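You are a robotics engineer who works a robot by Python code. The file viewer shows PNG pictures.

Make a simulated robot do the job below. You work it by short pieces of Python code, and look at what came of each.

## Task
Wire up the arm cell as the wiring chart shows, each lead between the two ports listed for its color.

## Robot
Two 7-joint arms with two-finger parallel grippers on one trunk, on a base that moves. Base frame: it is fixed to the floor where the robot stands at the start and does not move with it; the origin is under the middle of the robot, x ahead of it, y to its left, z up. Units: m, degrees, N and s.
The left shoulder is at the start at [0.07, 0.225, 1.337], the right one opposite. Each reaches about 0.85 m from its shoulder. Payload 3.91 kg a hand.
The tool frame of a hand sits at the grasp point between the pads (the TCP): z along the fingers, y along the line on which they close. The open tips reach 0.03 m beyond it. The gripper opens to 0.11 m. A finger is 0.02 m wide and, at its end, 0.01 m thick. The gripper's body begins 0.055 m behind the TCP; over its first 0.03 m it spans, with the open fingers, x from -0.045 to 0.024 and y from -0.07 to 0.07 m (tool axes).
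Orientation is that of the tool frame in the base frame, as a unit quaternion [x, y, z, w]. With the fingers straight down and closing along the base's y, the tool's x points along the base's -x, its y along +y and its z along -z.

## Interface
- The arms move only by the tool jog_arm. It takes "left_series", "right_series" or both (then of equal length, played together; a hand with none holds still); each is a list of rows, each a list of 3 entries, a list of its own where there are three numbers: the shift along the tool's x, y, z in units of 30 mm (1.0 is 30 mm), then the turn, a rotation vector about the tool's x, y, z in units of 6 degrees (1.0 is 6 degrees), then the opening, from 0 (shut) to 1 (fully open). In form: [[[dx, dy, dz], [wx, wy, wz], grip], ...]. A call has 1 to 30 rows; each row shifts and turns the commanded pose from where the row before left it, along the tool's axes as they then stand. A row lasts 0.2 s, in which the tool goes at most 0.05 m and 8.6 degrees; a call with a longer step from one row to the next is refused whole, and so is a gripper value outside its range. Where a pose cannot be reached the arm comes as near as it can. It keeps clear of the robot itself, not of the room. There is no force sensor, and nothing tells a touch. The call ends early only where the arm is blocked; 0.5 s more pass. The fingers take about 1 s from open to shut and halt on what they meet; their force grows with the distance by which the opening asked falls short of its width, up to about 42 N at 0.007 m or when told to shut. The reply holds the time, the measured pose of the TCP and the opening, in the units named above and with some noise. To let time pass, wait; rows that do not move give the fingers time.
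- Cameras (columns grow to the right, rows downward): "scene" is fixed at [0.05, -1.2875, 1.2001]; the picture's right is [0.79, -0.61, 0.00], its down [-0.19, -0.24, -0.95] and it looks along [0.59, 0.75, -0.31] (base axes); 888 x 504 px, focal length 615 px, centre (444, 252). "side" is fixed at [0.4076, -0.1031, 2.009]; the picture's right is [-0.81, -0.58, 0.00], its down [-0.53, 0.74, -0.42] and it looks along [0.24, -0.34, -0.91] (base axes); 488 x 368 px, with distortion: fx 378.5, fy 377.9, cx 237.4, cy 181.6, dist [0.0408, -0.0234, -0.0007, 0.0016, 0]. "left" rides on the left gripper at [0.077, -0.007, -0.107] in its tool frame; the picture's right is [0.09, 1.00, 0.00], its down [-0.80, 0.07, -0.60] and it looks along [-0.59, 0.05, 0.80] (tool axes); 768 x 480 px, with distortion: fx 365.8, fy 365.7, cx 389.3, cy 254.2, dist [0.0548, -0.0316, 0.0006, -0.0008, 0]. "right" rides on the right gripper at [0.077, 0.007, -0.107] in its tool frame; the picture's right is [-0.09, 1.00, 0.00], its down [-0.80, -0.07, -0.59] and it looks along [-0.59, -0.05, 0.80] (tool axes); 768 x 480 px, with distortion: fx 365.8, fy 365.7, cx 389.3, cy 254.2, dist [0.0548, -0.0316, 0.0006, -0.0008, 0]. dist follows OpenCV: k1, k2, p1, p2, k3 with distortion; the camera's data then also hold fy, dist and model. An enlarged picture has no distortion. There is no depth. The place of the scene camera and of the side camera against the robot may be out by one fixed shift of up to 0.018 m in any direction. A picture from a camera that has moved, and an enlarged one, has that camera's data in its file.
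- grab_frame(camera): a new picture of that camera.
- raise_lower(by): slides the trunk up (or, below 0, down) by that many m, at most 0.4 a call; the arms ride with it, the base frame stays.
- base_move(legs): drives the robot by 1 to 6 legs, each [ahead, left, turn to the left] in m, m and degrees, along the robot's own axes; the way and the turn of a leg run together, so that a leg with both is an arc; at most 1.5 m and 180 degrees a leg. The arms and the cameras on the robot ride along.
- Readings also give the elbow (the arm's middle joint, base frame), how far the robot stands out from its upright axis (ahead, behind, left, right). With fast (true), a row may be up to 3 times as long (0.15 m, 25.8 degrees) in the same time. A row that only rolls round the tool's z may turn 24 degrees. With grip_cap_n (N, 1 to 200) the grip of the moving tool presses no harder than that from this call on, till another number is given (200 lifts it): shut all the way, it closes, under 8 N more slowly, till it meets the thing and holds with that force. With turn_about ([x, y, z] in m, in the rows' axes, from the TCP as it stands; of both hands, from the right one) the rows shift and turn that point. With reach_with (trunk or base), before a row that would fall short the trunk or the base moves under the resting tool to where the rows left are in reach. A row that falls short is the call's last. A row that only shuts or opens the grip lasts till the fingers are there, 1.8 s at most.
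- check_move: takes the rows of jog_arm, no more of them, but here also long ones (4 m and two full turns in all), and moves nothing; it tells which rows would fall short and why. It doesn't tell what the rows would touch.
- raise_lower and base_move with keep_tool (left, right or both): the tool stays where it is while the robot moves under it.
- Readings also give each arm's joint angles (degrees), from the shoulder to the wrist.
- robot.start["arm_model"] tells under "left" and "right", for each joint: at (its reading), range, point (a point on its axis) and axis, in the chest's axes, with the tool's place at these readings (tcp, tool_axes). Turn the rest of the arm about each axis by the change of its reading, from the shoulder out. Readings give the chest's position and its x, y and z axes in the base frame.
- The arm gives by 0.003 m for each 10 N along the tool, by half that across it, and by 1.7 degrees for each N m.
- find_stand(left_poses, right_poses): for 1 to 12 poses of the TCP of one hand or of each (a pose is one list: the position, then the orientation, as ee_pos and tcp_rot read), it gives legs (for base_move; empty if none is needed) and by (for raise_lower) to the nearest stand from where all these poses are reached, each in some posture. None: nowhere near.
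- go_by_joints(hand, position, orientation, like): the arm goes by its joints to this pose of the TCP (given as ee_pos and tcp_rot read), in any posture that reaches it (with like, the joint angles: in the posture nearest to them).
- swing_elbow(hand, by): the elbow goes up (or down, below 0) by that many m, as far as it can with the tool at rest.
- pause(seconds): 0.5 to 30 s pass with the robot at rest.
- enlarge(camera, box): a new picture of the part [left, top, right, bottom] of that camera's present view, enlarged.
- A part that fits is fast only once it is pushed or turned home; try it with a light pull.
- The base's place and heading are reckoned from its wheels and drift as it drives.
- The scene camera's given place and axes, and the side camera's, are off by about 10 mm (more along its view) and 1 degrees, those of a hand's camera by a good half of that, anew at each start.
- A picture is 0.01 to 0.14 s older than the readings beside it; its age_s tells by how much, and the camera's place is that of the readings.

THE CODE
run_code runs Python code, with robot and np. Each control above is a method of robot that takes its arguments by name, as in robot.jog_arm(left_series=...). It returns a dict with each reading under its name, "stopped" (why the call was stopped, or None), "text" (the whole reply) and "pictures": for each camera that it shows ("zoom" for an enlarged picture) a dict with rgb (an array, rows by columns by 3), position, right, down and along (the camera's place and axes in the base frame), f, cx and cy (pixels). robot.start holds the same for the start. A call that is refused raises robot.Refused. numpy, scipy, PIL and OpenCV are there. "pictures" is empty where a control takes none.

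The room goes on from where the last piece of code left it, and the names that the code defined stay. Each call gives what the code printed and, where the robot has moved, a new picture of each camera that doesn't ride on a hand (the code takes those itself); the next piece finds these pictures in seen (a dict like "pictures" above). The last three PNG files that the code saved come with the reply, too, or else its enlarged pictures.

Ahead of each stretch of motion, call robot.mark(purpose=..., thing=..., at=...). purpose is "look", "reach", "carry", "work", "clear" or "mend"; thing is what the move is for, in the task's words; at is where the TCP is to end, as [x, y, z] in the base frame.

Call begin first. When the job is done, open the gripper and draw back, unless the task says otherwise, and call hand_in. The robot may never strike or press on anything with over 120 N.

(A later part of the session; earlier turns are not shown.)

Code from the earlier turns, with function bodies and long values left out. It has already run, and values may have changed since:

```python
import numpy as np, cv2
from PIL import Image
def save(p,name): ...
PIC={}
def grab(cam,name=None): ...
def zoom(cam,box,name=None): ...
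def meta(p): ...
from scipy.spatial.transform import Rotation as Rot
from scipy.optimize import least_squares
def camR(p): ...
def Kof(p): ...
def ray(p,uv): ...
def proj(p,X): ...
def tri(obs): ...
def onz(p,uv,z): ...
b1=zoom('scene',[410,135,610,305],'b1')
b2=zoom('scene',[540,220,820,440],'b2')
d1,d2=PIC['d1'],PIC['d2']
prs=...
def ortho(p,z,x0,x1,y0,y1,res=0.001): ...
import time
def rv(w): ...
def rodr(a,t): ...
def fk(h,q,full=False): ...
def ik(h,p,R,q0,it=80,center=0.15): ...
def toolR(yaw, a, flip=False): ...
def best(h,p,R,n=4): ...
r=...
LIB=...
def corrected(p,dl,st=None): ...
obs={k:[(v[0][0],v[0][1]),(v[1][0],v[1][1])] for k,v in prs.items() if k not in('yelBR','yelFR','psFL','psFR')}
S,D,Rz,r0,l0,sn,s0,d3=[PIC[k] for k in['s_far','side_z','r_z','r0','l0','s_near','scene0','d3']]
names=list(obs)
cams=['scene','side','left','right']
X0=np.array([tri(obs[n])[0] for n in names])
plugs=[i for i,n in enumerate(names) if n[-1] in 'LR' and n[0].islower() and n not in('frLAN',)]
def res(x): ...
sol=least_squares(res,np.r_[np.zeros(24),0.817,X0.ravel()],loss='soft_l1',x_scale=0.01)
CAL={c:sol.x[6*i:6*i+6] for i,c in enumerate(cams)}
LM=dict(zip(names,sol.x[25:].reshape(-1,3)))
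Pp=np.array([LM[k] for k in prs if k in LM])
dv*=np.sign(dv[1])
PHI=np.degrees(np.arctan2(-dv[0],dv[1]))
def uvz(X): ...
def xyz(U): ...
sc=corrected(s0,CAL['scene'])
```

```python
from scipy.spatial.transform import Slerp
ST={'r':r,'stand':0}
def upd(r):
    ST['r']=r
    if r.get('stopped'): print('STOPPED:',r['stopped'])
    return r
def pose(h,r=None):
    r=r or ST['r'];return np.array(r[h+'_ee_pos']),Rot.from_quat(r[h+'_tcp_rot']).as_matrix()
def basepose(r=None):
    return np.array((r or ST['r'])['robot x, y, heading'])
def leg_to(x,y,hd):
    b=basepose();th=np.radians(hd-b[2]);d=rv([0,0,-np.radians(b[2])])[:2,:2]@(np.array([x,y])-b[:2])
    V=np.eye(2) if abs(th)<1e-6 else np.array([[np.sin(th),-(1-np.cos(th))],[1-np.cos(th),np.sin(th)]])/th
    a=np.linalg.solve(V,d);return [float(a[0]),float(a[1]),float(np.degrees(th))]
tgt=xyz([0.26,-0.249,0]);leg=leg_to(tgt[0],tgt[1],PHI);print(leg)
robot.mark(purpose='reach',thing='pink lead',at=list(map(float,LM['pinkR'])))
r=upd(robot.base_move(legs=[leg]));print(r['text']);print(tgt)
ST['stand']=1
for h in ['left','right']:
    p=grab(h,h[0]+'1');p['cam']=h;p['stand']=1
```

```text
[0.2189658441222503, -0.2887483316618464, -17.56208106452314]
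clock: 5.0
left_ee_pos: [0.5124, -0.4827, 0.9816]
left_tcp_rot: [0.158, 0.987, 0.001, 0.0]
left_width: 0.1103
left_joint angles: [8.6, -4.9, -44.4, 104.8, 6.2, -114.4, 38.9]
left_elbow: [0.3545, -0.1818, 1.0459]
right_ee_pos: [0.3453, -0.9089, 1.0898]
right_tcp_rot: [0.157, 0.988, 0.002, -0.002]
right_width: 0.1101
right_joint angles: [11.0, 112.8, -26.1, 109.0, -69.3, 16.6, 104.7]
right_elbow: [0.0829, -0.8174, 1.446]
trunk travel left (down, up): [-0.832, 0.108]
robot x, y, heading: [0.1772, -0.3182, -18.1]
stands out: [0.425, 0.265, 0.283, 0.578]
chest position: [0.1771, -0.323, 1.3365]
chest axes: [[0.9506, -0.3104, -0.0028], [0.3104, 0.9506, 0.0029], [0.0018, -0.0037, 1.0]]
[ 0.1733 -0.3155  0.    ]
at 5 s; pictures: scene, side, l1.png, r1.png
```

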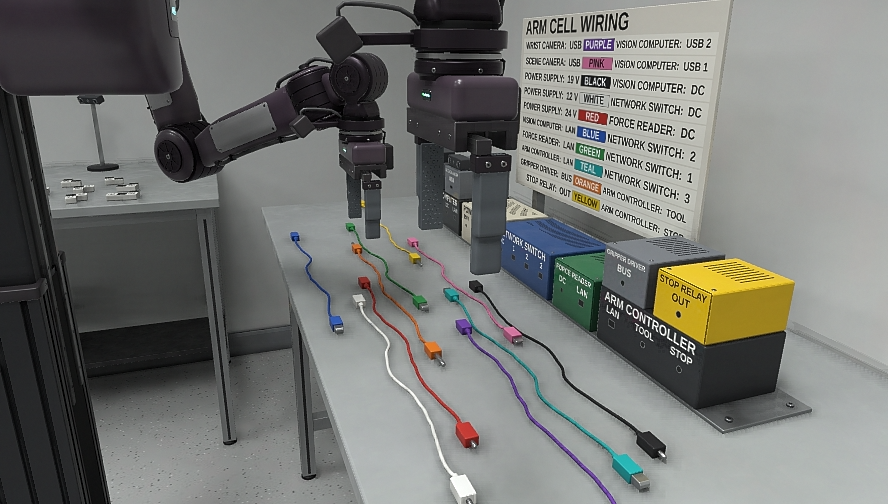

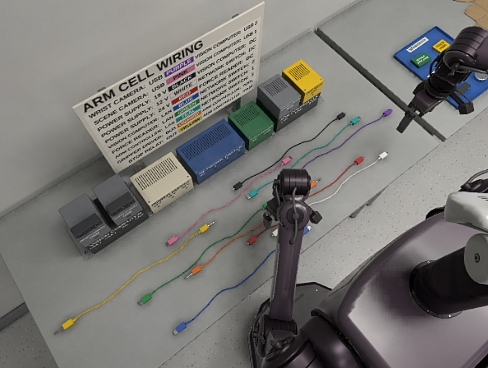

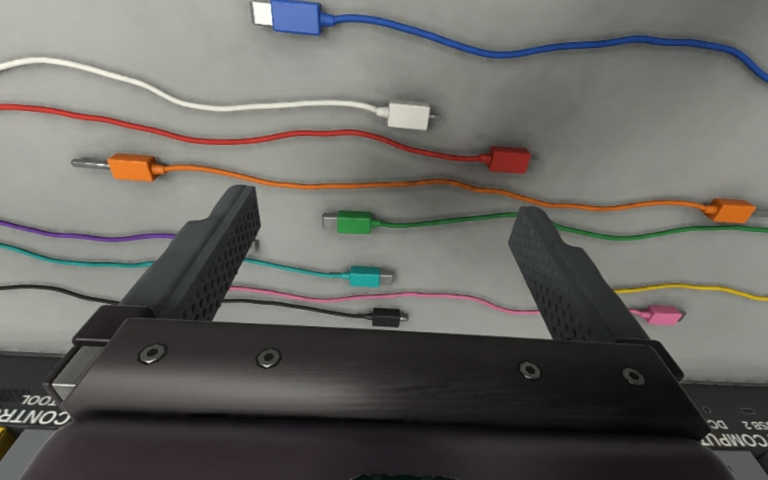

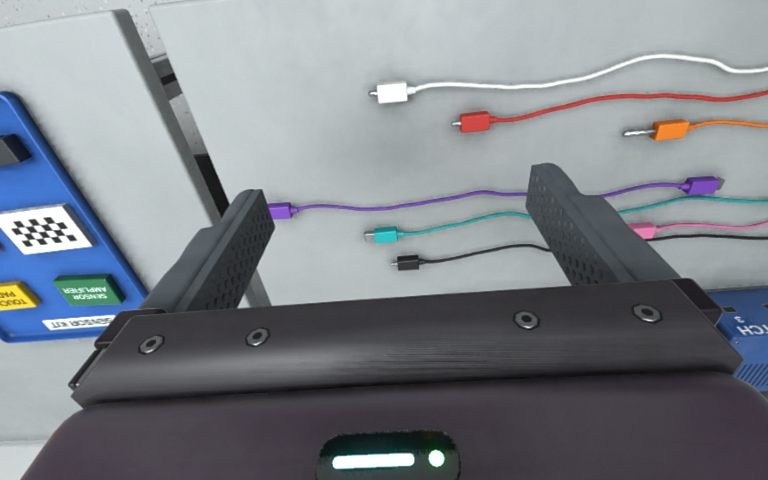

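```python
LIB2=r'''
SZ={'scene':(888,504),'side':(488,368),'left':(768,480),'right':(768,480)}
STAND={}
def stcorr(p):
    return STAND.get(p.get('stand',0)) if p['cam'] in('left','right') else None
def cp(p): return corrected(p,CAL[p['cam']],stcorr(p))
def G(cam):
    p=robot.grab_frame(camera=cam)['pictures'][cam];p['cam']=cam;p['stand']=ST['stand'];return p
def Z(cam,uv,k=6):
    W,H=SZ[cam];w,h=W/k,H/k
    l=min(max(uv[0]-w/2,0),W-w);t=min(max(uv[1]-h/2,0),H-h)
    p=robot.enlarge(camera=cam,box=[int(round(l)),int(round(t)),int(round(l+w)),int(round(t+h))])['pictures']['zoom']
    p['cam']=cam;p['stand']=ST['stand'];return p
def pproj(p,X):
    Xc=(np.atleast_2d(X)-p['position'])@camR(p);return Xc[:,:2]/Xc[:,2:]*p['f']+[p['cx'],p['cy']]
EDG=[]
for k in range(3):
    i,j=[a for a in range(3) if a!=k]
    for si in(-1,1):
        for sj in(-1,1): EDG.append((k,i,si,j,sj))
def edge_ends(e,dims,r):
    k,i,si,j,sj=EDG[e];A=np.zeros(3);A[i]=si*(dims[i]/2-r);A[j]=sj*(dims[j]/2-r);B=A.copy();A[k]=-(dims[k]/2-r);B[k]=dims[k]/2-r;return A,B
def sil(p,c,R,dims,r):
    o=R.T@(p['position']-c);out=[]
    for e,(k,i,si,j,sj) in enumerate(EDG):
        fi=si*o[i]>dims[i]/2-r;fj=sj*o[j]>dims[j]/2-r
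        if fi!=fj:
            A,B=edge_ends(e,dims,r);n=np.cross(A-o,B-o);n/=np.linalg.norm(n)
            if n@A<0:n=-n
            out.append((e,A+r*n,B+r*n,n))
    return out
def hitbox(o,P,c,R,half):
    oo=R.T@(o-c);d=(P-c)@R-oo;d=np.where(np.abs(d)<1e-12,1e-12,d)
    t1=(-np.array(half)-oo)/d;t2=(np.array(half)-oo)/d
    tn=np.minimum(t1,t2).max(1);tf=np.maximum(t1,t2).min(1);return (tn<tf)&(tn<1.0),(tn<tf)
def feat(p,mode):
    key='F'+mode
    if key not in p:
        im=cv2.GaussianBlur(p['rgb'].astype(np.float32),(0,0),1.0)
        if mode=='chroma':
            y=im.mean(2,keepdims=True);p[key]=np.dstack([2*(im-y),0.35*y]).astype(np.float32)
        else: p[key]=im
    return p[key]
def search(F,uv,nn,w):
    ts=np.arange(-w,w+0.01,0.5);tg=np.stack([-nn[:,1],nn[:,0]],1);acc=0
    for s in(-2,0,2):
        Q=(uv[:,None]+tg[:,None]*s+nn[:,None]*ts[None,:,None]-0.5).astype(np.float32)
        acc=acc+cv2.remap(F,Q[...,0],Q[...,1],cv2.INTER_LINEAR,borderMode=cv2.BORDER_REPLICATE).reshape(len(uv),len(ts),-1)/3
    g=np.linalg.norm(acc[:,2:]-acc[:,:-2],axis=2);t=ts[1:-1]
    gw=g*np.exp(-0.5*(t/(w*0.9))**2);k=np.clip(gw.argmax(1),1,len(t)-2);ar=np.arange(len(uv))
    a,b,c=g[ar,k-1],g[ar,k],g[ar,k+1];off=np.clip(0.5*(a-c)/np.minimum(a-2*b+c,-1e-6),-1,1)*0.5
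    return uv+nn*(t[k]+off)[:,None],b
def plug_edges(p,c,R,dims,r,w,mode,occ=(),n=14,gmin=3):
    q=cp(p);F=feat(p,mode);out=[]
    occ=list(occ)+[(c+R@[-dims[0]/2-0.015,0,0],R,(0.015,0.0042,0.0042),True)]
    for e,A,B,nv in sil(q,c,R,dims,r):
        s=np.linspace(0.1,0.9,n)[:,None];P=(A+(B-A)*s)@R.T+c
        uv=pproj(q,P);d=uv[-1]-uv[0];nn=np.array([-d[1],d[0]])/np.linalg.norm(d)
        if nn@(pproj(q,P[0]+R@nv*0.001)[0]-uv[0])<0:nn=-nn
        H,W=F.shape[:2];ok=(uv[:,0]>w+3)&(uv[:,0]<W-w-3)&(uv[:,1]>w+3)&(uv[:,1]<H-w-3)
        for oc,oR,oh,anyd in occ: ok&=~hitbox(q['position'],P,oc,oR,oh)[1 if anyd else 0]
        if ok.sum()<2: continue
        pts,g=search(F,uv[ok],np.tile(nn,(ok.sum(),1)),w);pts=pts[g>gmin]
        if len(pts): out.append((e,pts))
    return out
def edge_res(q,ed,c,R,dims,r):
    Rc=camR(q);rs=[]
    for e,pts in ed:
        A,B=edge_ends(e,dims,r);A=(R@A+c-q['position'])@Rc;B=(R@B+c-q['position'])@Rc;C=(c-q['position'])@Rc
        n=np.cross(A,B);n/=np.linalg.norm(n)
        if n@C>0:n=-n
        d=np.c_[(pts-[q['cx'],q['cy']])/q['f'],np.ones(len(pts))]
        rs.append((d@n-r/((A[2]+B[2])/2))*q['f']/np.hypot(n[0],n[1]))
    return np.concatenate(rs) if rs else np.zeros(0)
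def draw_plug(p,c,R,dims,r,ed=None,im=None,col=(255,255,0)):
    im=p['rgb'].copy() if im is None else im;q=cp(p)
    for e,A,B,nv in sil(q,c,R,dims,r):
        uv=pproj(q,np.array([A,B])@R.T+c)-0.5;cv2.line(im,tuple((uv[0]*16).astype(int)),tuple((uv[1]*16).astype(int)),col,1,cv2.LINE_AA,4)
    for e,pts in ed or []:
        for u in pts: cv2.circle(im,tuple(((u-0.5)*16).astype(int)),20,(0,255,255),-1,cv2.LINE_AA,4)
    return im
def crop(im,uv,w,h,s=1):
    M=np.array([[s,0,w/2-s*uv[0]],[0,s,h/2-s*uv[1]]],float);return cv2.warpAffine(im,M,(w,h),flags=cv2.INTER_AREA if s<1 else cv2.INTER_CUBIC)
def montage(ims,nc,name):
    ims=list(ims)
    while len(ims)%nc: ims.append(np.zeros_like(ims[0]))
    Image.fromarray(np.vstack([np.hstack(ims[i:i+nc]) for i in range(0,len(ims),nc)])).save(name)
def Rzd(a): return rv([0,0,np.radians(a)])
def cmode(n): return 'lum' if n[:5] in('white','black') else 'chroma'
'''
exec(LIB2)
DIMS=np.array([0.027,0.015,0.014]);RR=0.001
PL={n:dict(c=LM[n].copy(),yaw=PHI+(90 if n[-1]=='L' else -90)) for n in names if n[-1] in 'LR' and n!='frLAN'}
PL['purpleR']=dict(c=xyz([0.74,-0.918,0.819]),yaw=PHI-90)
vis={'left':{'blueR':(296,17),'whiteL':(408,116),'redL':(510,160),'orangeR':(132,167),'greenR':(354,222),'tealL':(365,277),'blackL':(386,317),'pinkL':(665,316),'orangeL':(732,211)},
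'right':{'whiteR':(392,93),'redR':(475,122),'orangeR':(671,129),'purpleL':(702,186),'tealR':(386,235),'blackR':(408,262),'purpleR':(281,211)}}
OB=[];ims=[]
for cam in vis:
    for n,uv in vis[cam].items():
        p=Z(cam,uv);OB.append(dict(p=p,n=n))
        ims.append(crop(draw_plug(p,PL[n]['c'],Rzd(PL[n]['yaw']),DIMS,RR),(384,240),384,240,0.6))
montage(ims,4,'m.png')
```

```text
at 5 s; pictures: m.png
```

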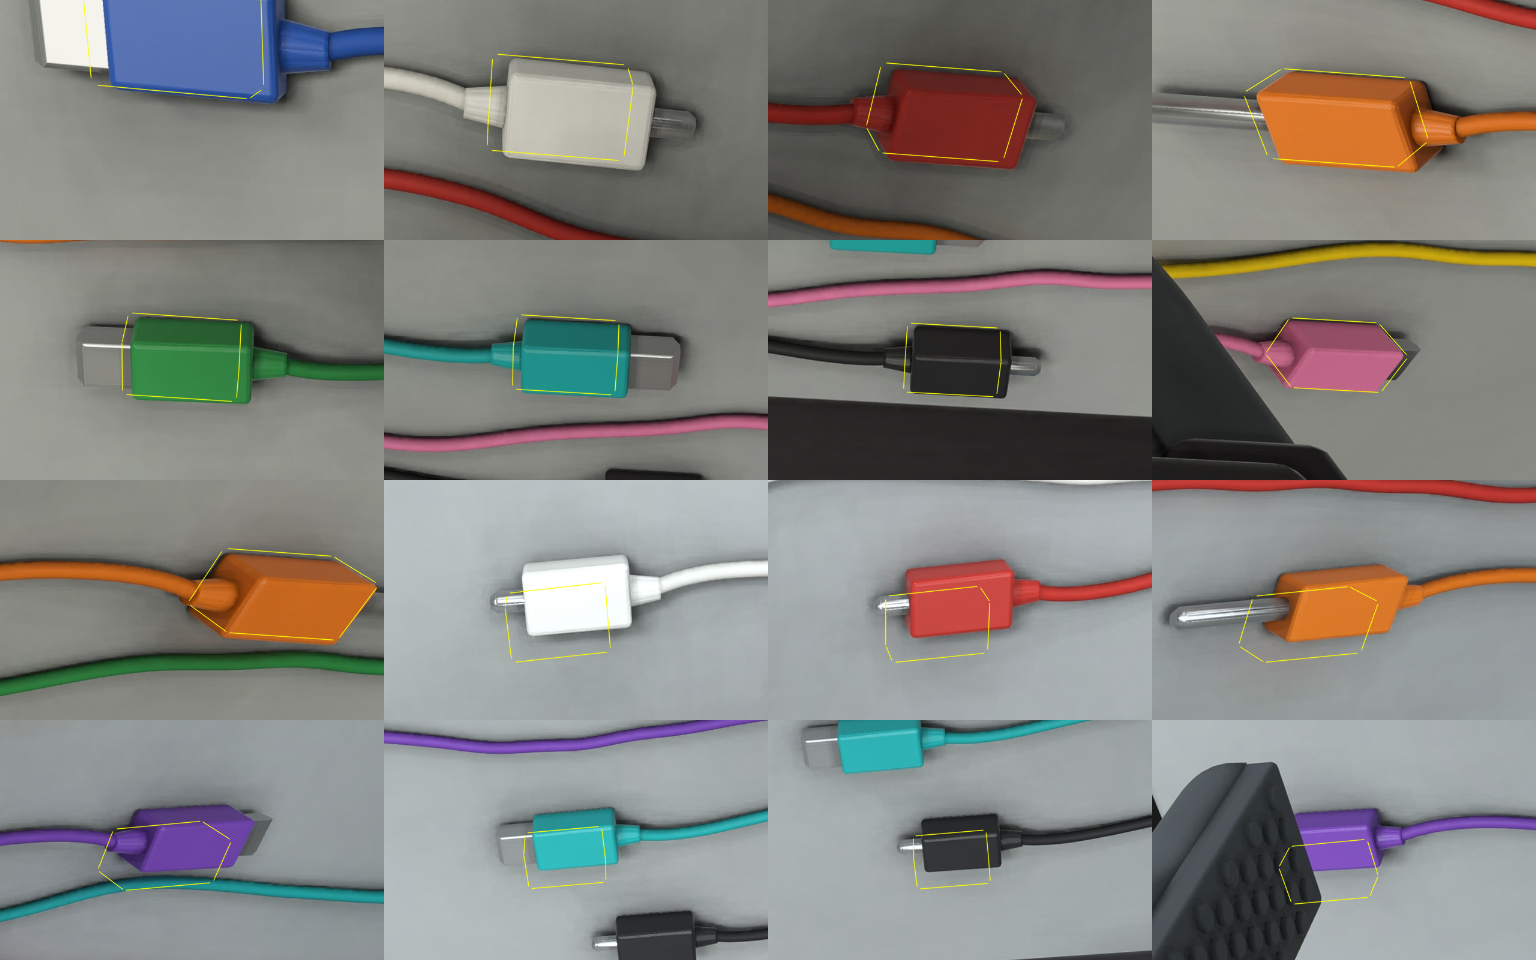

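```python
LIB3=r'''
def finger_occ(h,r=None,grow=0.0005):
    r=r or ST['r'];out=[]
    tp,tR=wpose(h,r);w=r[h+'_width']
    for s in(-1,1):
        out.append((tp+tR@[0,s*(w/2+0.005),-0.012],tR,(0.01+grow,0.005+grow,0.042+grow),False))
        out.append((tp+tR@[0,s*(w/2+0.008),-0.027],tR,(0.01+grow,0.008+grow,0.03),False))
    return out
def s2w(p,R,st):
    if st is None: return p,R
    c=np.array([st[3],st[4],0]);Q=rv([0,0,st[2]]);return Q@(p-c)+c+[st[0],st[1],0],Q@R
def w2s(p,R,st):
    if st is None: return p,R
    c=np.array([st[3],st[4],0]);Q=rv([0,0,st[2]]);return Q.T@(p-c-[st[0],st[1],0])+c,Q.T@R
def wpose(h,r=None): return s2w(*pose(h,r),STAND.get(ST['stand']))
def coarse(p,c,R,dims,r,mode,rad=60,occ=()):
    q=cp(p);F=feat(p,mode);gx=cv2.Sobel(F,cv2.CV_32F,1,0,ksize=5);gy=cv2.Sobel(F,cv2.CV_32F,0,1,ksize=5)
    H,W=F.shape[:2];score=np.zeros((2*rad+1,2*rad+1))
    for e,A,B,nv in sil(q,c,R,dims,r):
        uv=pproj(q,np.array([A,B])@R.T+c);L=np.linalg.norm(uv[1]-uv[0]);d=(uv[1]-uv[0])/L
        g=np.linalg.norm(-d[1]*gx+d[0]*gy,axis=2);g=cv2.GaussianBlur(np.sqrt(g),(0,0),2);g=np.pad(g,rad+600)
        for s in np.linspace(0.1,0.9,max(2,int(L/6))):
            u=np.round(uv[0]+(uv[1]-uv[0])*s).astype(int)+600
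            if 0<=u[0]<W+1200 and 0<=u[1]<H+1200: score+=g[u[1]:u[1]+2*rad+1,u[0]:u[0]+2*rad+1]
    k=np.unravel_index(score.argmax(),score.shape);sh=np.array([k[1]-rad,k[0]-rad])
    Rc=camR(q);dep=(c-q['position'])@Rc[:,2];return c+Rc[:,:2]@sh*dep/q['f']
def fit_lying(p,n,c,yaw,rad=60,occ=(),dims=None,dsig=0.0003,ws=(10,6,4,3)):
    mode=cmode(n);dims0=DIMS if dims is None else dims;q=cp(p)
    c0=coarse(p,c,Rzd(yaw),dims0,RR,mode,rad) if rad else c.copy()
    x=np.r_[c0,yaw,dims0]
    for w in ws:
        ed=plug_edges(p,x[:3],Rzd(x[3]),x[4:],RR,w,mode,occ)
        f=lambda x:np.r_[edge_res(q,ed,x[:3],Rzd(x[3]),x[4:],RR),(x[:3]-c0)/0.01,(x[3]-yaw)/10,(x[4:]-dims0)/dsig*3]
        s=least_squares(f,x,loss='cauchy',f_scale=max(0.7,w/4),x_scale=[1e-3]*3+[1]+[1e-3]*3);x=s.x
    e=edge_res(q,ed,x[:3],Rzd(x[3]),x[4:],RR)
    return x,ed,np.median(np.abs(e))
'''
exec(LIB3)
STAND[1]=np.r_[0,0,0,basepose()[:2]]
for cam in ['scene','side']:
    g=G(cam)
    for n in PL:
        uv=proj(cp(g),PL[n]['c'])[0]
        if cam=='scene' and n in('whiteR','purpleR','greenL','yellowL'): continue
        if cam=='side' and n in('whiteL','redL','blueR','greenR','purpleL','tealL'): continue
        OB.append(dict(p=Z(cam,uv),n=n))
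OB=[o for o in OB if not(o['p']['cam']=='left' and o['n']=='blueR')and not(o['p']['cam']=='right' and o['n']=='purpleR')]
ims=[]
for o in OB:
    n=o['n'];x,ed,m=fit_lying(o['p'],n,PL[n]['c'],PL[n]['yaw'],rad=60 if o['p']['cam']in('left','right') else 15,dsig=0.002)
    o['ed']=ed;o['x']=x;print(o['p']['cam'],n,uvz(x[:3]),round(x[3]-PHI,1),x[4:]*1000,round(m,2))
    s=90/(0.027*o['p']['f']/np.linalg.norm(x[:3]-o['p']['position']))
    ims.append(crop(draw_plug(o['p'],x[:3],Rzd(x[3]),x[4:],RR,ed),pproj(cp(o['p']),x[:3])[0],160,120,s))
montage(ims,9,'m.png')
```

```text
left whiteL [ 0.6255 -0.2908  0.8287] 88.7 [27.2824 15.2214 13.1948] 0.08
left redL [ 0.6531 -0.2128  0.8255] 90.0 [27.2029 15.4042 12.8247] 0.07
left orangeR [ 0.6805 -0.4881  0.8278] -90.0 [27.3621 15.4628 12.4205] 0.09
left greenR [ 0.7156 -0.3259  0.8266] -88.4 [27.2768 15.2772 12.5732] 0.08
left tealL [ 0.7779 -0.3148  0.8217] 90.4 [27.7952 15.0326 13.1917] 0.12
left blackL [ 0.8313 -0.2909  0.8211] 89.4 [27.7814 14.9279 13.8842] 0.13
left pinkL [ 0.8046 -0.0136  0.8219] 90.2 [27.3641 15.463  12.3982] 0.06
left orangeL [ 0.684  -0.0206  0.8224] 89.9 [27.2062 15.6237 12.5163] 0.11
right whiteR [ 0.6085 -0.7659  0.8325] -91.3 [27.1695 14.9672 14.1318] 0.09
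right redR [ 0.651  -0.685   0.8112] -90.1 [26.5102 19.2136  3.7049] 0.09
right orangeR [ 0.679  -0.4899  0.8176] -90.2 [28.0308 15.9277 12.8467] 0.08
right purpleL [ 0.7471 -0.4339  0.8179] 87.9 [27.9816 15.8735 12.8071] 0.06
right tealR [ 0.7759 -0.7907  0.8177] -89.7 [27.9513 15.2904 13.4009] 0.08
right blackR [ 0.8227 -0.7663  0.8177] -90.9 [28.0493 14.9116 14.1554] 0.23
scene blueR [ 0.5764 -0.3695  0.8179] -89.4 [31.1633 15.1992 14.1406] 0.3
scene whiteL [ 0.6269 -0.2955  0.8189] 89.2 [27.2051 15.8401 12.5218] 0.2
scene redL [ 0.6541 -0.2151  0.8187] 90.4 [27.8509 15.6654 12.775 ] 0.08
scene greenR [ 0.7197 -0.3303  0.8179] -88.1 [31.7477 15.4379 12.9024] 0.11
scene purpleL [ 0.7514 -0.4413  0.8192] 88.5 [27.8584 15.5931 12.7479] 0.08
scene blueL [0.5747 0.1081 0.8188] 90.9 [27.2174 15.5804 13.026 ] 0.11
scene redR [ 0.6539 -0.6946  0.8202] -89.7 [27.6486 15.6572 12.5973] 0.09
scene tealR [ 0.7806 -0.797   0.8204] -89.4 [27.6962 15.4957 12.578 ] 0.07
scene blackR [ 0.8277 -0.7719  0.8194] -90.5 [27.8195 15.4915 13.5253] 0.09
scene pinkL [ 0.8065 -0.0107  0.8193] 90.6 [28.018  15.541  12.8384] 0.07
scene pinkR [ 0.8073 -0.4892  0.8193] -89.7 [28.3385 15.4837 12.8696] 0.11
scene yellowR [ 0.7779 -0.1152  0.8192] -90.0 [27.7149 15.6607 12.6468] 0.07
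scene orangeL [ 0.6837 -0.0191  0.8189] 90.6 [27.4374 15.6689 12.8418] 0.09
scene orangeR [ 0.6835 -0.4986  0.8194] -89.8 [27.8583 15.6424 12.6981] 0.06
scene blackL [ 0.8324 -0.2946  0.8195] 89.8 [27.9966 15.582  12.7507] 0.05
scene tealL [ 0.7785 -0.3191  0.8194] 90.6 [27.8997 15.5572 12.6369] 0.04
side blueL [0.5734 0.1115 0.8198] 90.4 [27.7264 15.3145 13.9589] 0.04
side redR [ 0.6539 -0.6895  0.8193] -89.9 [27.2356 15.4469 13.9039] 0.08
side tealR [ 0.7811 -0.7927  0.819 ] -89.9 [27.2571 15.4679 13.5242] 0.08
side blackR [ 0.828  -0.7682  0.8189] -91.0 [27.3436 15.7617 13.3744] 0.07
side pinkL [ 0.8053 -0.0089  0.8205] 90.5 [27.7784 15.3637 14.0524] 0.08
side pinkR [ 0.8065 -0.4864  0.8196] -90.0 [27.6013 15.4882 13.6217] 0.08
side yellowL [0.7793 0.3656 0.8199] 89.9 [27.7538 15.5152 13.7856] 0.06
side yellowR [ 0.7767 -0.1134  0.8206] -90.1 [27.5392 15.3904 14.009 ] 0.07
side greenL [0.7039 0.1495 0.8209] 91.9 [27.5492 15.4299 14.1276] 0.07
side orangeL [ 0.6822 -0.0174  0.8204] 90.3 [27.7646 15.5021 14.0169] 0.08
side orangeR [ 0.6828 -0.495   0.8195] -89.9 [27.1746 15.4368 13.9644] 0.1
side blackL [ 0.8319 -0.2917  0.8196] 89.3 [27.92   15.7623 13.6163] 0.11
side whiteR [ 0.618  -0.7701  0.8188] -91.4 [28.0718 14.3596 11.1844] 0.21
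side purpleR [ 0.7355 -0.9154  0.8174] -92.3 [27.1666 15.4905 13.6961] 0.1
at 5 s; pictures: m.png
```

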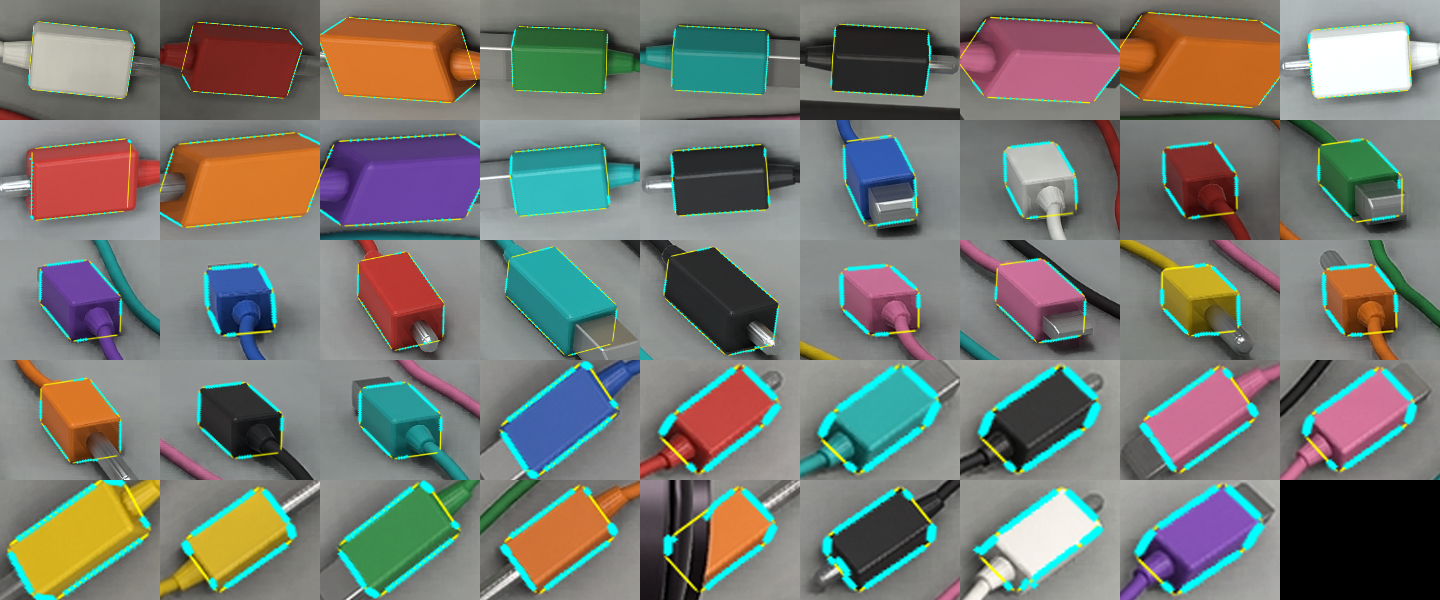

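```python
LIB4=r'''
TYPE=dict(purple='usb',pink='usb',black='dc',white='dc',red='dc',blue='lan',green='lan',teal='lan',orange='jack',yellow='jack')
TIP=dict(usb=(0.012,0.012,0.0045),dc=(0.010,0.0055,0.0055),lan=(0.014,0.013,0.011),jack=(0.027,0.0064,0.0064))
def tip_occ(n,c,R):
    t=TIP[TYPE[n[:-1]]];return [(c+R@[DIMS[0]/2+t[0]/2,0,0],R,(t[0]/2+0.0005,t[1]/2+0.0007,t[2]/2+0.0007),True)]
def path_rows(p0,R0,wps,grips,g0,vmax=0.036,wmax=7.2,nmin=2,n=None):
    """smooth path through way points [(p,R),...]; returns poses per row"""
    P=np.array([p0]+[w[0] for w in wps]);Rs=Rot.from_matrix([R0]+[w[1] for w in wps]);gs=np.array([g0]+list(grips))
    cost=np.maximum(np.maximum(np.linalg.norm(np.diff(P,axis=0),axis=1)/vmax,np.degrees((Rs[:-1].inv()*Rs[1:]).magnitude())/wmax),1e-3)
    s=np.r_[0,np.cumsum(cost)]
    if n is None: return max(nmin,int(np.ceil(s[-1]+(1.2 if s[-1]>1.5 else 0))))
    v=np.ones(n)
    if n>=3: v[0]=v[-1]=0.5
    if n>=8: v[0]=v[-1]=0.45
    t=np.cumsum(v)/v.sum()*s[-1];t[-1]=s[-1];t=np.minimum(t,s[-1])
    sl=Slerp(s,Rs)
    def at(tt): return np.stack([np.interp(tt,s,P[:,k]) for k in range(3)],-1)
    Pn=[]
    for tt in t:
        h=min(1.2,tt,s[-1]-tt);Pn.append(at(tt+np.linspace(-h,h,7)).mean(0))
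    return [(Pn[i],sl(t[i]).as_matrix(),float(np.interp(t[i],s,gs))) for i in range(n)]
def to_rows(p,R,poses):
    rows=[]
    for pn,Rn,g in poses:
        d=R.T@(pn-p)/0.03;w=np.degrees(Rot.from_matrix(R.T@Rn).as_rotvec())/6
        rows.append([[round(float(a),5) for a in d],[round(float(a),5) for a in w],round(float(g),4)]);p,R=pn,Rn
    return rows
GRIP={'left':1.0,'right':1.0};CMD={}
def plan(moves,extra=0,start=None,**kw):
    """moves: {hand:[(p,R,grip),...]} in the world frame"""
    st=STAND.get(ST['stand']);pl={};S0={}
    for h,w in moves.items():
        S0[h]=(start or {}).get(h) or CMD.get(h) or pose(h)
        pl[h]=([w2s(np.array(a[0]),a[1],st) for a in w],[a[2] for a in w])
    n=max(path_rows(*S0[h],*pl[h],GRIP[h],**kw) for h in pl);out={}
    for h in pl:
        ps=path_rows(*S0[h],*pl[h],GRIP[h],n=n,**kw);ps+=[ps[-1]]*extra;out[h+'_series']=to_rows(*S0[h],ps)
    return out,{h:(pl[h][0][-1],pl[h][1][-1]) for h in pl}
def err(h):
    p,R=pose(h);pc,Rc=CMD[h];return Rzd(-PHI)@(p-pc)*1000,np.degrees(Rzd(-PHI)@Rot.from_matrix(R@Rc.T).as_rotvec())
def go(moves,extra=0,jog={},quiet=False,**kw):
    rows,ends=plan(moves,extra,**kw)
    r=upd(robot.jog_arm(**rows,**jog))
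    for h in ends:
        CMD[h]=ends[h][0];GRIP[h]=ends[h][1];e=err(h)
        if not quiet: print(h,'n',len(rows[h+'_series']),'uvz',uvz(wpose(h)[0]),'err',e[0].round(1),e[1].round(2),'w',r[h+'_width'],'q',r[h+'_joint angles'],'zc',r['chest position'][2])
    if r.get('stopped'): print(r['text'])
    return r
def chk(moves,**kw):
    rows,ends=plan(moves,**kw);r=robot.check_move(**rows);print({k:len(v) for k,v in rows.items()},r['text'])
def mark(purpose,thing,p): robot.mark(purpose=purpose,thing=thing,at=[round(float(a),4) for a in w2s(np.array(p),np.eye(3),STAND.get(ST['stand']))[0]])
'''
exec(LIB4)
OB=[o for o in OB if not(o['p']['cam']=='side' and o['n'] in('orangeR','whiteR'))]
DIMS=np.array([0.0278,0.0157,0.0128])
for o in OB:
    n=o['n'];x=o['x'];c0=x[:3] if abs(x[6]-0.013)<0.002 else PL[n]['c']
    x,ed,m=fit_lying(o['p'],n,c0,PL[n]['yaw'],rad=40 if abs(o['x'][6]-0.013)>0.002 else 4,occ=tip_occ(n,c0,Rzd(PL[n]['yaw'])));o['ed']=ed;o['x']=x
PT=[(p,k,uv,2.0) for k,v in obs.items() for p,uv in v]
ZP=0.819
def bundle(verbose=True):
    global DIMS,RR,ZP
    pn=list(PL);ln=[k for k in LM if k not in PL and any(t[1]==k for t in PT)];sn=sorted(STAND)
    x0=np.r_[np.concatenate([CAL[c] for c in cams]),ZP,DIMS,RR,np.concatenate([STAND[s][:3] for s in sn]),np.concatenate([np.r_[PL[n]['c'][:2],np.radians(PL[n]['yaw'])] for n in pn]),np.concatenate([LM[k] for k in ln])]
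    def un(x):
        cal={c:x[6*i:6*i+6] for i,c in enumerate(cams)};k=29
        sd={s:np.r_[x[k+3*i:k+3*i+3],STAND[s][3:]] for i,s in enumerate(sn)};k+=3*len(sn)
        pl={n:(np.r_[x[k+3*i:k+3*i+2],x[24]],x[k+3*i+2]) for i,n in enumerate(pn)};k+=3*len(pn)
        lm={n:x[k+3*i:k+3*i+3] for i,n in enumerate(ln)};lm.update({n:pl[n][0] for n in pn});return cal,sd,pl,lm
    def C(p,cal,sd): return corrected(p,cal[p['cam']],sd.get(p.get('stand',0)) if p['cam'] in('left','right') else None)
    def f(x,parts=False):
        cal,sd,pl,lm=un(x);r=[]
        for o in OB:
            r.append(edge_res(C(o['p'],cal,sd),o['ed'],pl[o['n']][0],rv([0,0,pl[o['n']][1]]),x[25:28],x[28])/2.0)
        if parts: return r
        for p,k,uv,s in PT: r.append((proj(C(p,cal,sd),lm[k])[0]-uv)/s)
        for c in cams:
            s=1 if c in('scene','side') else 0.5;r+=[cal[c][:3]/(0.008*s),cal[c][3:]/(0.011*s)]
        for s in sn: r.append(sd[s][:3]/0.01)
        r.append([(x[28]-0.001)/0.0005]);return np.concatenate(r)
    s=least_squares(f,x0,loss='soft_l1',x_scale=0.003,max_nfev=15);cal,sd,pl,lm=un(s.x)
    CAL.update(cal);STAND.update(sd);ZP=s.x[24];DIMS=s.x[25:28];RR=s.x[28];LM.update(lm)
    for n in pn: PL[n]=dict(c=pl[n][0],yaw=np.degrees(pl[n][1]))
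    sg=np.sqrt(np.diag(np.linalg.inv(s.jac.T@s.jac)))
    if verbose:
        for i,c in enumerate(cams): print(c,cal[c],sg[6*i:6*i+6])
        print('ZP',ZP,sg[24],'dims',DIMS*1000,RR*1000,STAND);print([(o['p']['cam'][:2]+o['n'],round(float(np.median(np.abs(e))*2),1)) for o,e in zip(OB,f(s.x,True)) if np.median(np.abs(e))>0.3])
t=time.time();bundle();print(time.time()-t)
TILT=30
def grasp_pose(c,yaw,clear=0.003,back=0.003,a=TILT):
    ar=np.radians(a);fw=0.03*np.sin(ar)+0.01*np.cos(ar);dn=0.03*np.cos(ar)+0.01*np.sin(ar)
    return np.array(c)+Rzd(yaw)@[DIMS[0]/2-back-fw,0,-DIMS[2]/2+clear+dn],toolR(yaw,a)
HV={}
for h,n in [('left','pinkL'),('right','pinkR')]:
    p,R=grasp_pose(PL[n]['c'],PL[n]['yaw']);HV[h]=(p+[0,0,0.045],R,0.3);print(uvz(p))
chk({h:[HV[h]] for h in HV})
```

```text
scene [ 0.0002 -0.003   0.0043 -0.0009 -0.0041 -0.0144] [0.0056 0.0043 0.0071 0.0005 0.0042 0.0015]
side [-0.001   0.0033  0.0068 -0.0068  0.0023 -0.0007] [0.0049 0.0055 0.0065 0.0035 0.0027 0.0042]
left [ 0.0032 -0.0045 -0.001   0.0014  0.0028  0.    ] [0.0046 0.0046 0.0029 0.0013 0.0024 0.0029]
right [-0.0065  0.0062  0.0011 -0.0043 -0.0053  0.0011] [0.0042 0.0045 0.0028 0.0023 0.0026 0.003 ]
ZP 0.8185197579098289 0.004401961879327152 dims [28.1075 15.8656 12.8452] 1.1111651320254228 {1: array([ 0.0004, -0.0033,  0.0019,  0.1772, -0.3182])}
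[('lewhiteL', 1.4), ('leorangeR', 1.2), ('legreenR', 1.0), ('lepinkL', 1.3), ('riorangeR', 0.7), ('scwhiteL', 0.7), ('scredL', 0.6), ('scgreenR', 0.6), ('scpurpleL', 0.9), ('scredR', 0.6), ('sctealR', 0.9), ('scblackR', 1.0), ('scpinkL', 1.3), ('scyellowR', 0.7), ('scblackL', 0.7), ('siblueL', 1.0), ('sitealR', 0.7), ('siblackR', 1.4), ('sipinkL', 0.7), ('sipurpleR', 2.1)]
52.717689037323
[ 0.8067 -0.0232  0.8461]
[ 0.808  -0.475   0.8461]
{'left_series': 15, 'right_series': 15} right hand would fall short: row 7, 8, 9, 10, 11, 12, 13, 14, 15 (row 7: joint 1, 7 at its end (1 is at the shoulder); short by 0.008 m and 2.0 degrees; another posture of the arm reaches the last pose; with reach_with the robot looks for a place from which the rows are in reach)
at 5 s; pictures: scene, side
```

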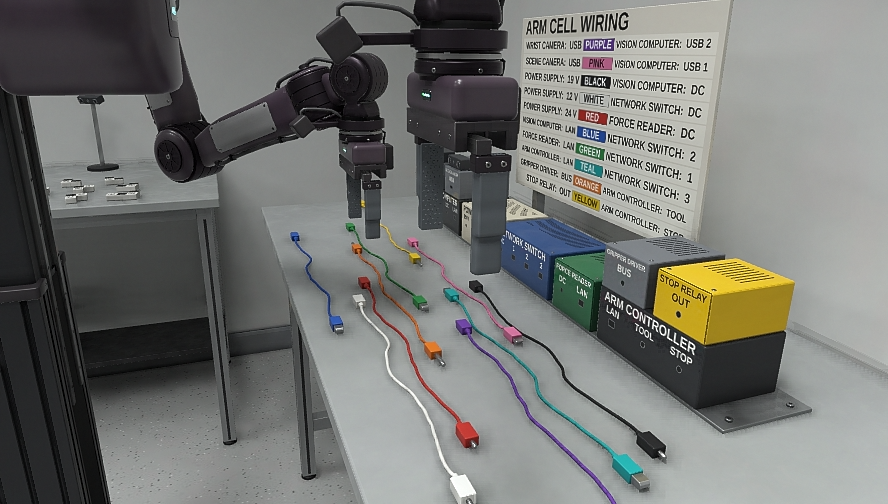

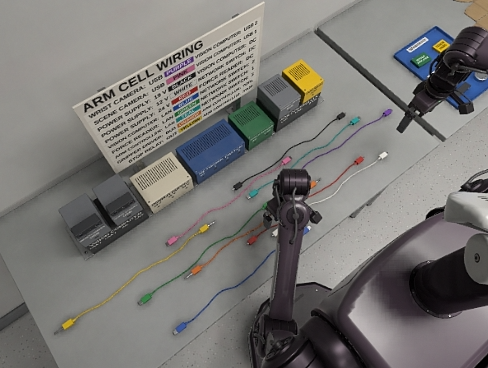

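```python
def chestT(r=None):
    r=r or ST['r'];A=np.array(r['chest axes']).T;U,_,Vt=np.linalg.svd(A);return np.array(r['chest position']),U@Vt
def ikw(h,p,R,q0=None):
    p,R=w2s(p,R,STAND.get(ST['stand']));c,A=chestT()
    return best(h,A.T@(p-c),A.T@R,2) if q0 is None else ik(h,A.T@(p-c),A.T@R,q0)
c,A=chestT()
for h in ['left','right']:
    print(h,c+A@fk(h,ST['r'][h+'_joint angles'])[0],pose(h)[0])
for dz in [0,0.03]:
    q,e,m=ikw('right',HV['right'][0]+[0,0,dz],HV['right'][1]);print(q,e,m)
    q0=np.array(ST['r']['right_joint angles'])
    for s in np.linspace(0,1,9):
        p,R,P,_=fk('right',q0+(q-q0)*s,True);print(uvz(c+A@p),uvz(A@R[:,2]),uvz(c+A@P[3]))
for q0 in [[30,100,-30,70,-60,0,120],[90,100,-100,70,-60,0,120]]:
    print(ikw('right',HV['right'][0],HV['right'][1],q0))
```

```text
left [ 0.5112 -0.4797  0.9846] [ 0.5124 -0.4827  0.9816]
right [ 0.3439 -0.9048  1.0934] [ 0.3453 -0.9089  1.0898]
[  30.059    14.0093  -43.1215   69.768    20.378  -101.9877   99.9075] 3.2529869642934755e-16 13.012262002908173
[ 0.5995 -0.7599  1.0934] [ 0.0003  0.0004 -1.    ] [ 0.324  -0.7573  1.446 ]
[ 0.68   -0.7611  1.051 ] [ 0.273  -0.0254 -0.9617] [ 0.3335 -0.7741  1.3844]
[ 0.7528 -0.7563  1.021 ] [ 0.4916 -0.0895 -0.8662] [ 0.3488 -0.777   1.3218]
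[ 0.81   -0.7468  0.9974] [ 0.6213 -0.2    -0.7576] [ 0.3692 -0.7659  1.2616]
[ 0.8474 -0.7292  0.9738] [ 0.6483 -0.3391 -0.6817] [ 0.3932 -0.7411  1.2069]
[ 0.864  -0.6975  0.9472] [ 0.5783 -0.4711 -0.666 ] [ 0.4193 -0.7041  1.1605]
[ 0.8611 -0.6455  0.9198] [ 0.4303 -0.5567 -0.7106] [ 0.4455 -0.6563  1.1244]
[ 0.8411 -0.5701  0.8983] [ 0.229  -0.5685 -0.7902] [ 0.4696 -0.6002  1.1003]
[ 0.8061 -0.473   0.8911] [-0.0009 -0.5    -0.866 ] [ 0.4894 -0.5384  1.0891]
[  30.4711   15.5473  -41.6535   74.854    16.2771 -106.3812  102.1477] 4.063571156307088e-16 8.618768886288407
[ 0.5995 -0.7599  1.0934] [ 0.0003  0.0004 -1.    ] [ 0.324  -0.7573  1.446 ]
[ 0.6785 -0.7598  1.0523] [ 0.2689 -0.0344 -0.9625] [ 0.3333 -0.774   1.3854]
[ 0.7506 -0.753   1.0249] [ 0.4869 -0.1017 -0.8675] [ 0.3483 -0.7772  1.3239]
[ 0.8078 -0.7414  1.0053] [ 0.6182 -0.2114 -0.7571] [ 0.3685 -0.7667  1.2647]
[ 0.8454 -0.7226  0.9868] [ 0.6476 -0.3485 -0.6776] [ 0.3925 -0.7431  1.2107]
[ 0.8625 -0.6909  0.9656] [ 0.5799 -0.4789 -0.6591] [ 0.4187 -0.7075  1.1646]
[ 0.8602 -0.6403  0.9432] [ 0.4333 -0.5631 -0.7037] [ 0.4451 -0.6614  1.1286]
[ 0.8407 -0.5672  0.9254] [ 0.2317 -0.5726 -0.7864] [ 0.4698 -0.6069  1.1041]
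[ 0.8061 -0.473   0.9211] [-0.0009 -0.5    -0.866 ] [ 0.4905 -0.5466  1.0919]
(array([  28.8908,   13.7652,  -38.6264,   70.8084,    5.7311, -101.8025,  111.1388]), np.float64(2.866155827012686e-16), np.float64(13.197490594740444))
(array([  28.4642,   13.2477,  -35.5014,   70.8367,   -4.6683, -101.7972,  119.0654]), np.float64(2.921450006240445e-16), np.float64(13.20277191919935))
at 5 s; pictures: none, as the robot has not moved
```

```python
for via in [([0.72,-0.52,0.98],-15,10),([0.74,-0.50,0.95],0,25),([0.68,-0.5,0.96],-30,0)]:
    chk({'right':[(xyz(via[0]),toolR(PHI+via[1],via[2]),0.6),HV['right']]})
pv,Rv=xyz([0.72,-0.50,0.98]),toolR(PHI-65,22)
q,e,m=ikw('right',pv,Rv);print(q,e,m)
q0=np.array(ST['r']['right_joint angles'])
for s in np.linspace(0,1,9):
    p,R,P,_=fk('right',q0+(q-q0)*s,True);print(uvz(c+A@p),uvz(A@R[:,2]),uvz(c+A@P[3]))
```

```text
{'right_series': 21} right hand would fall short: row 11, 12, 13, 14, 15, 16, 17, 18, 19, 20, 21 (row 11: joint 1, 7 at its end (1 is at the shoulder); short by 0.012 m and 6.0 degrees; another posture of the arm reaches the last pose; with reach_with the robot looks for a place from which the rows are in reach)
{'right_series': 23} right hand would fall short: row 12, 13, 14, 15, 16, 17, 18, 19, 20, 21, 22, 23 (row 12: joint 1, 2 at its end (1 is at the shoulder); short by 0.009 m and 7.0 degrees; another posture of the arm reaches the last pose; with reach_with the robot looks for a place from which the rows are in reach)
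{'right_series': 19} right hand would fall short: row 9, 10, 11, 12, 13, 14, 15, 16, 17, 18, 19 (row 9: joint 1, 7 at its end (1 is at the shoulder); short by 0.021 m and 3.0 degrees; another posture of the arm reaches the last pose; with reach_with the robot looks for a place from which the rows are in reach)
[   4.9988   20.1213  -18.2382  112.3773   -3.8159 -107.9601   86.2483] 1.6535523430662569e-16 7.039925169323226
[ 0.5995 -0.7599  1.0934] [ 0.0003  0.0004 -1.    ] [ 0.324  -0.7573  1.446 ]
[ 0.6613 -0.7309  1.047 ] [ 0.2122 -0.019  -0.977 ] [ 0.3358 -0.7733  1.3889]
[ 0.7187 -0.693   1.0195] [ 0.4178 -0.036  -0.9078] [ 0.3465 -0.7775  1.3295]
[ 0.7643 -0.6554  1.0082] [ 0.5794 -0.0811 -0.811 ] [ 0.3557 -0.7695  1.2702]
[ 0.7931 -0.6239  1.0063] [ 0.6686 -0.1677 -0.7244] [ 0.363  -0.7497  1.2135]
[ 0.8022 -0.5988  1.0051] [ 0.669  -0.2809 -0.6882] [ 0.3684 -0.7189  1.1617]
[ 0.791  -0.5746  0.9991] [ 0.5764 -0.3796 -0.7237] [ 0.3717 -0.6784  1.117 ]
[ 0.7616 -0.5431  0.9885] [ 0.3993 -0.412  -0.819 ] [ 0.373  -0.6298  1.081 ]
[ 0.7181 -0.4978  0.98  ] [ 0.1577 -0.3398 -0.9272] [ 0.3726 -0.575   1.0555]
at 5 s; pictures: scene, side
```

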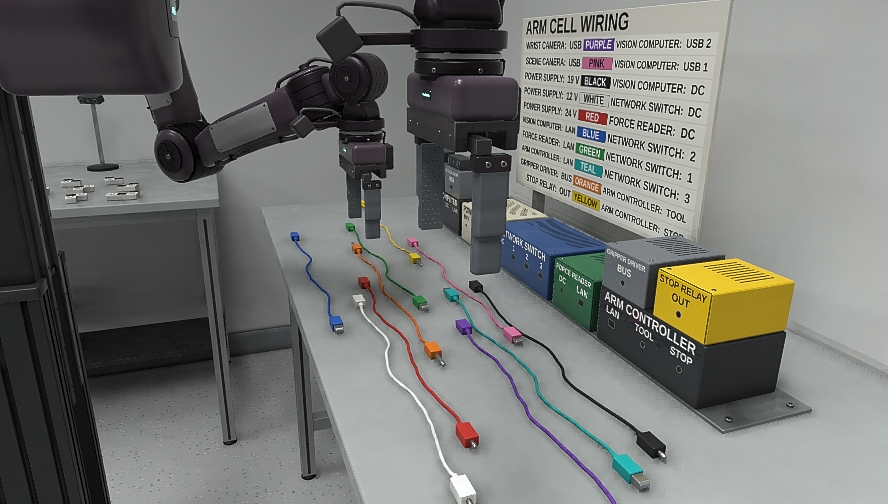

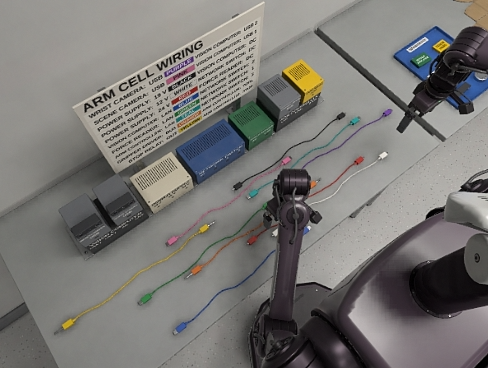

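```python
pv,Rv=xyz([0.73,-0.56,0.975]),toolR(PHI-52,20)
q,e,m=ikw('right',pv,Rv,[15,25,-35,100,0,-100,85]);print(q,e,m)
print([uvz(c+A@fk('right',q0+(q-q0)*s)[0]).round(2) for s in np.linspace(0,1,7)])
ps,Rs=w2s(pv,Rv,STAND[1])
mark('reach','pink lead',HV['right'][0])
r=upd(robot.go_by_joints(hand='right',position=list(map(float,ps)),orientation=list(map(float,Rot.from_matrix(Rs).as_quat())),like=list(map(float,q))))
print(r['text'])
CMD['right']=(ps,Rs);print(err('right'));CMD.pop('right')
chk({h:[HV[h]] for h in HV})
```

```text
[ -0.0653  18.2609  -6.3728 112.4188   5.2912 -99.9026  54.7433] 2.77619318432747e-16 15.097382568133384
[array([ 0.6 , -0.76,  1.09]), array([ 0.69, -0.71,  1.04]), array([ 0.77, -0.66,  1.03]), array([ 0.82, -0.62,  1.04]), array([ 0.82, -0.61,  1.04]), array([ 0.79, -0.6 ,  1.01]), array([ 0.73, -0.56,  0.98])]
clock: 10.4
left_ee_pos: [0.5123, -0.4823, 0.9816]
left_tcp_rot: [0.158, 0.987, 0.001, 0.0]
left_width: 0.1103
left_joint angles: [8.7, -5.0, -44.6, 104.6, 6.3, -114.4, 39.1]
left_elbow: [0.3545, -0.1818, 1.0459]
right_ee_pos: [0.5274, -0.7509, 0.9754]
right_tcp_rot: [0.562, 0.809, -0.099, 0.143]
right_width: 0.1101
right_joint angles: [-0.6, 18.3, -6.2, 113.3, 4.8, -100.0, 55.3]
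right_elbow: [0.1586, -0.6477, 1.0497]
trunk travel left (down, up): [-0.832, 0.108]
robot x, y, heading: [0.1772, -0.3182, -18.1]
stands out: [0.532, 0.265, 0.285, 0.383]
chest position: [0.1776, -0.3211, 1.3359]
chest axes: [[0.9506, -0.3103, -0.0028], [0.3103, 0.9506, 0.0013], [0.0023, -0.0021, 1.0]]
(array([ 0.4095, -0.2052,  0.4   ]), array([-0.0015, -0.0411,  0.    ]))
{'left_series': 15, 'right_series': 15} every row is in reach
at 10 s; pictures: scene, side
```

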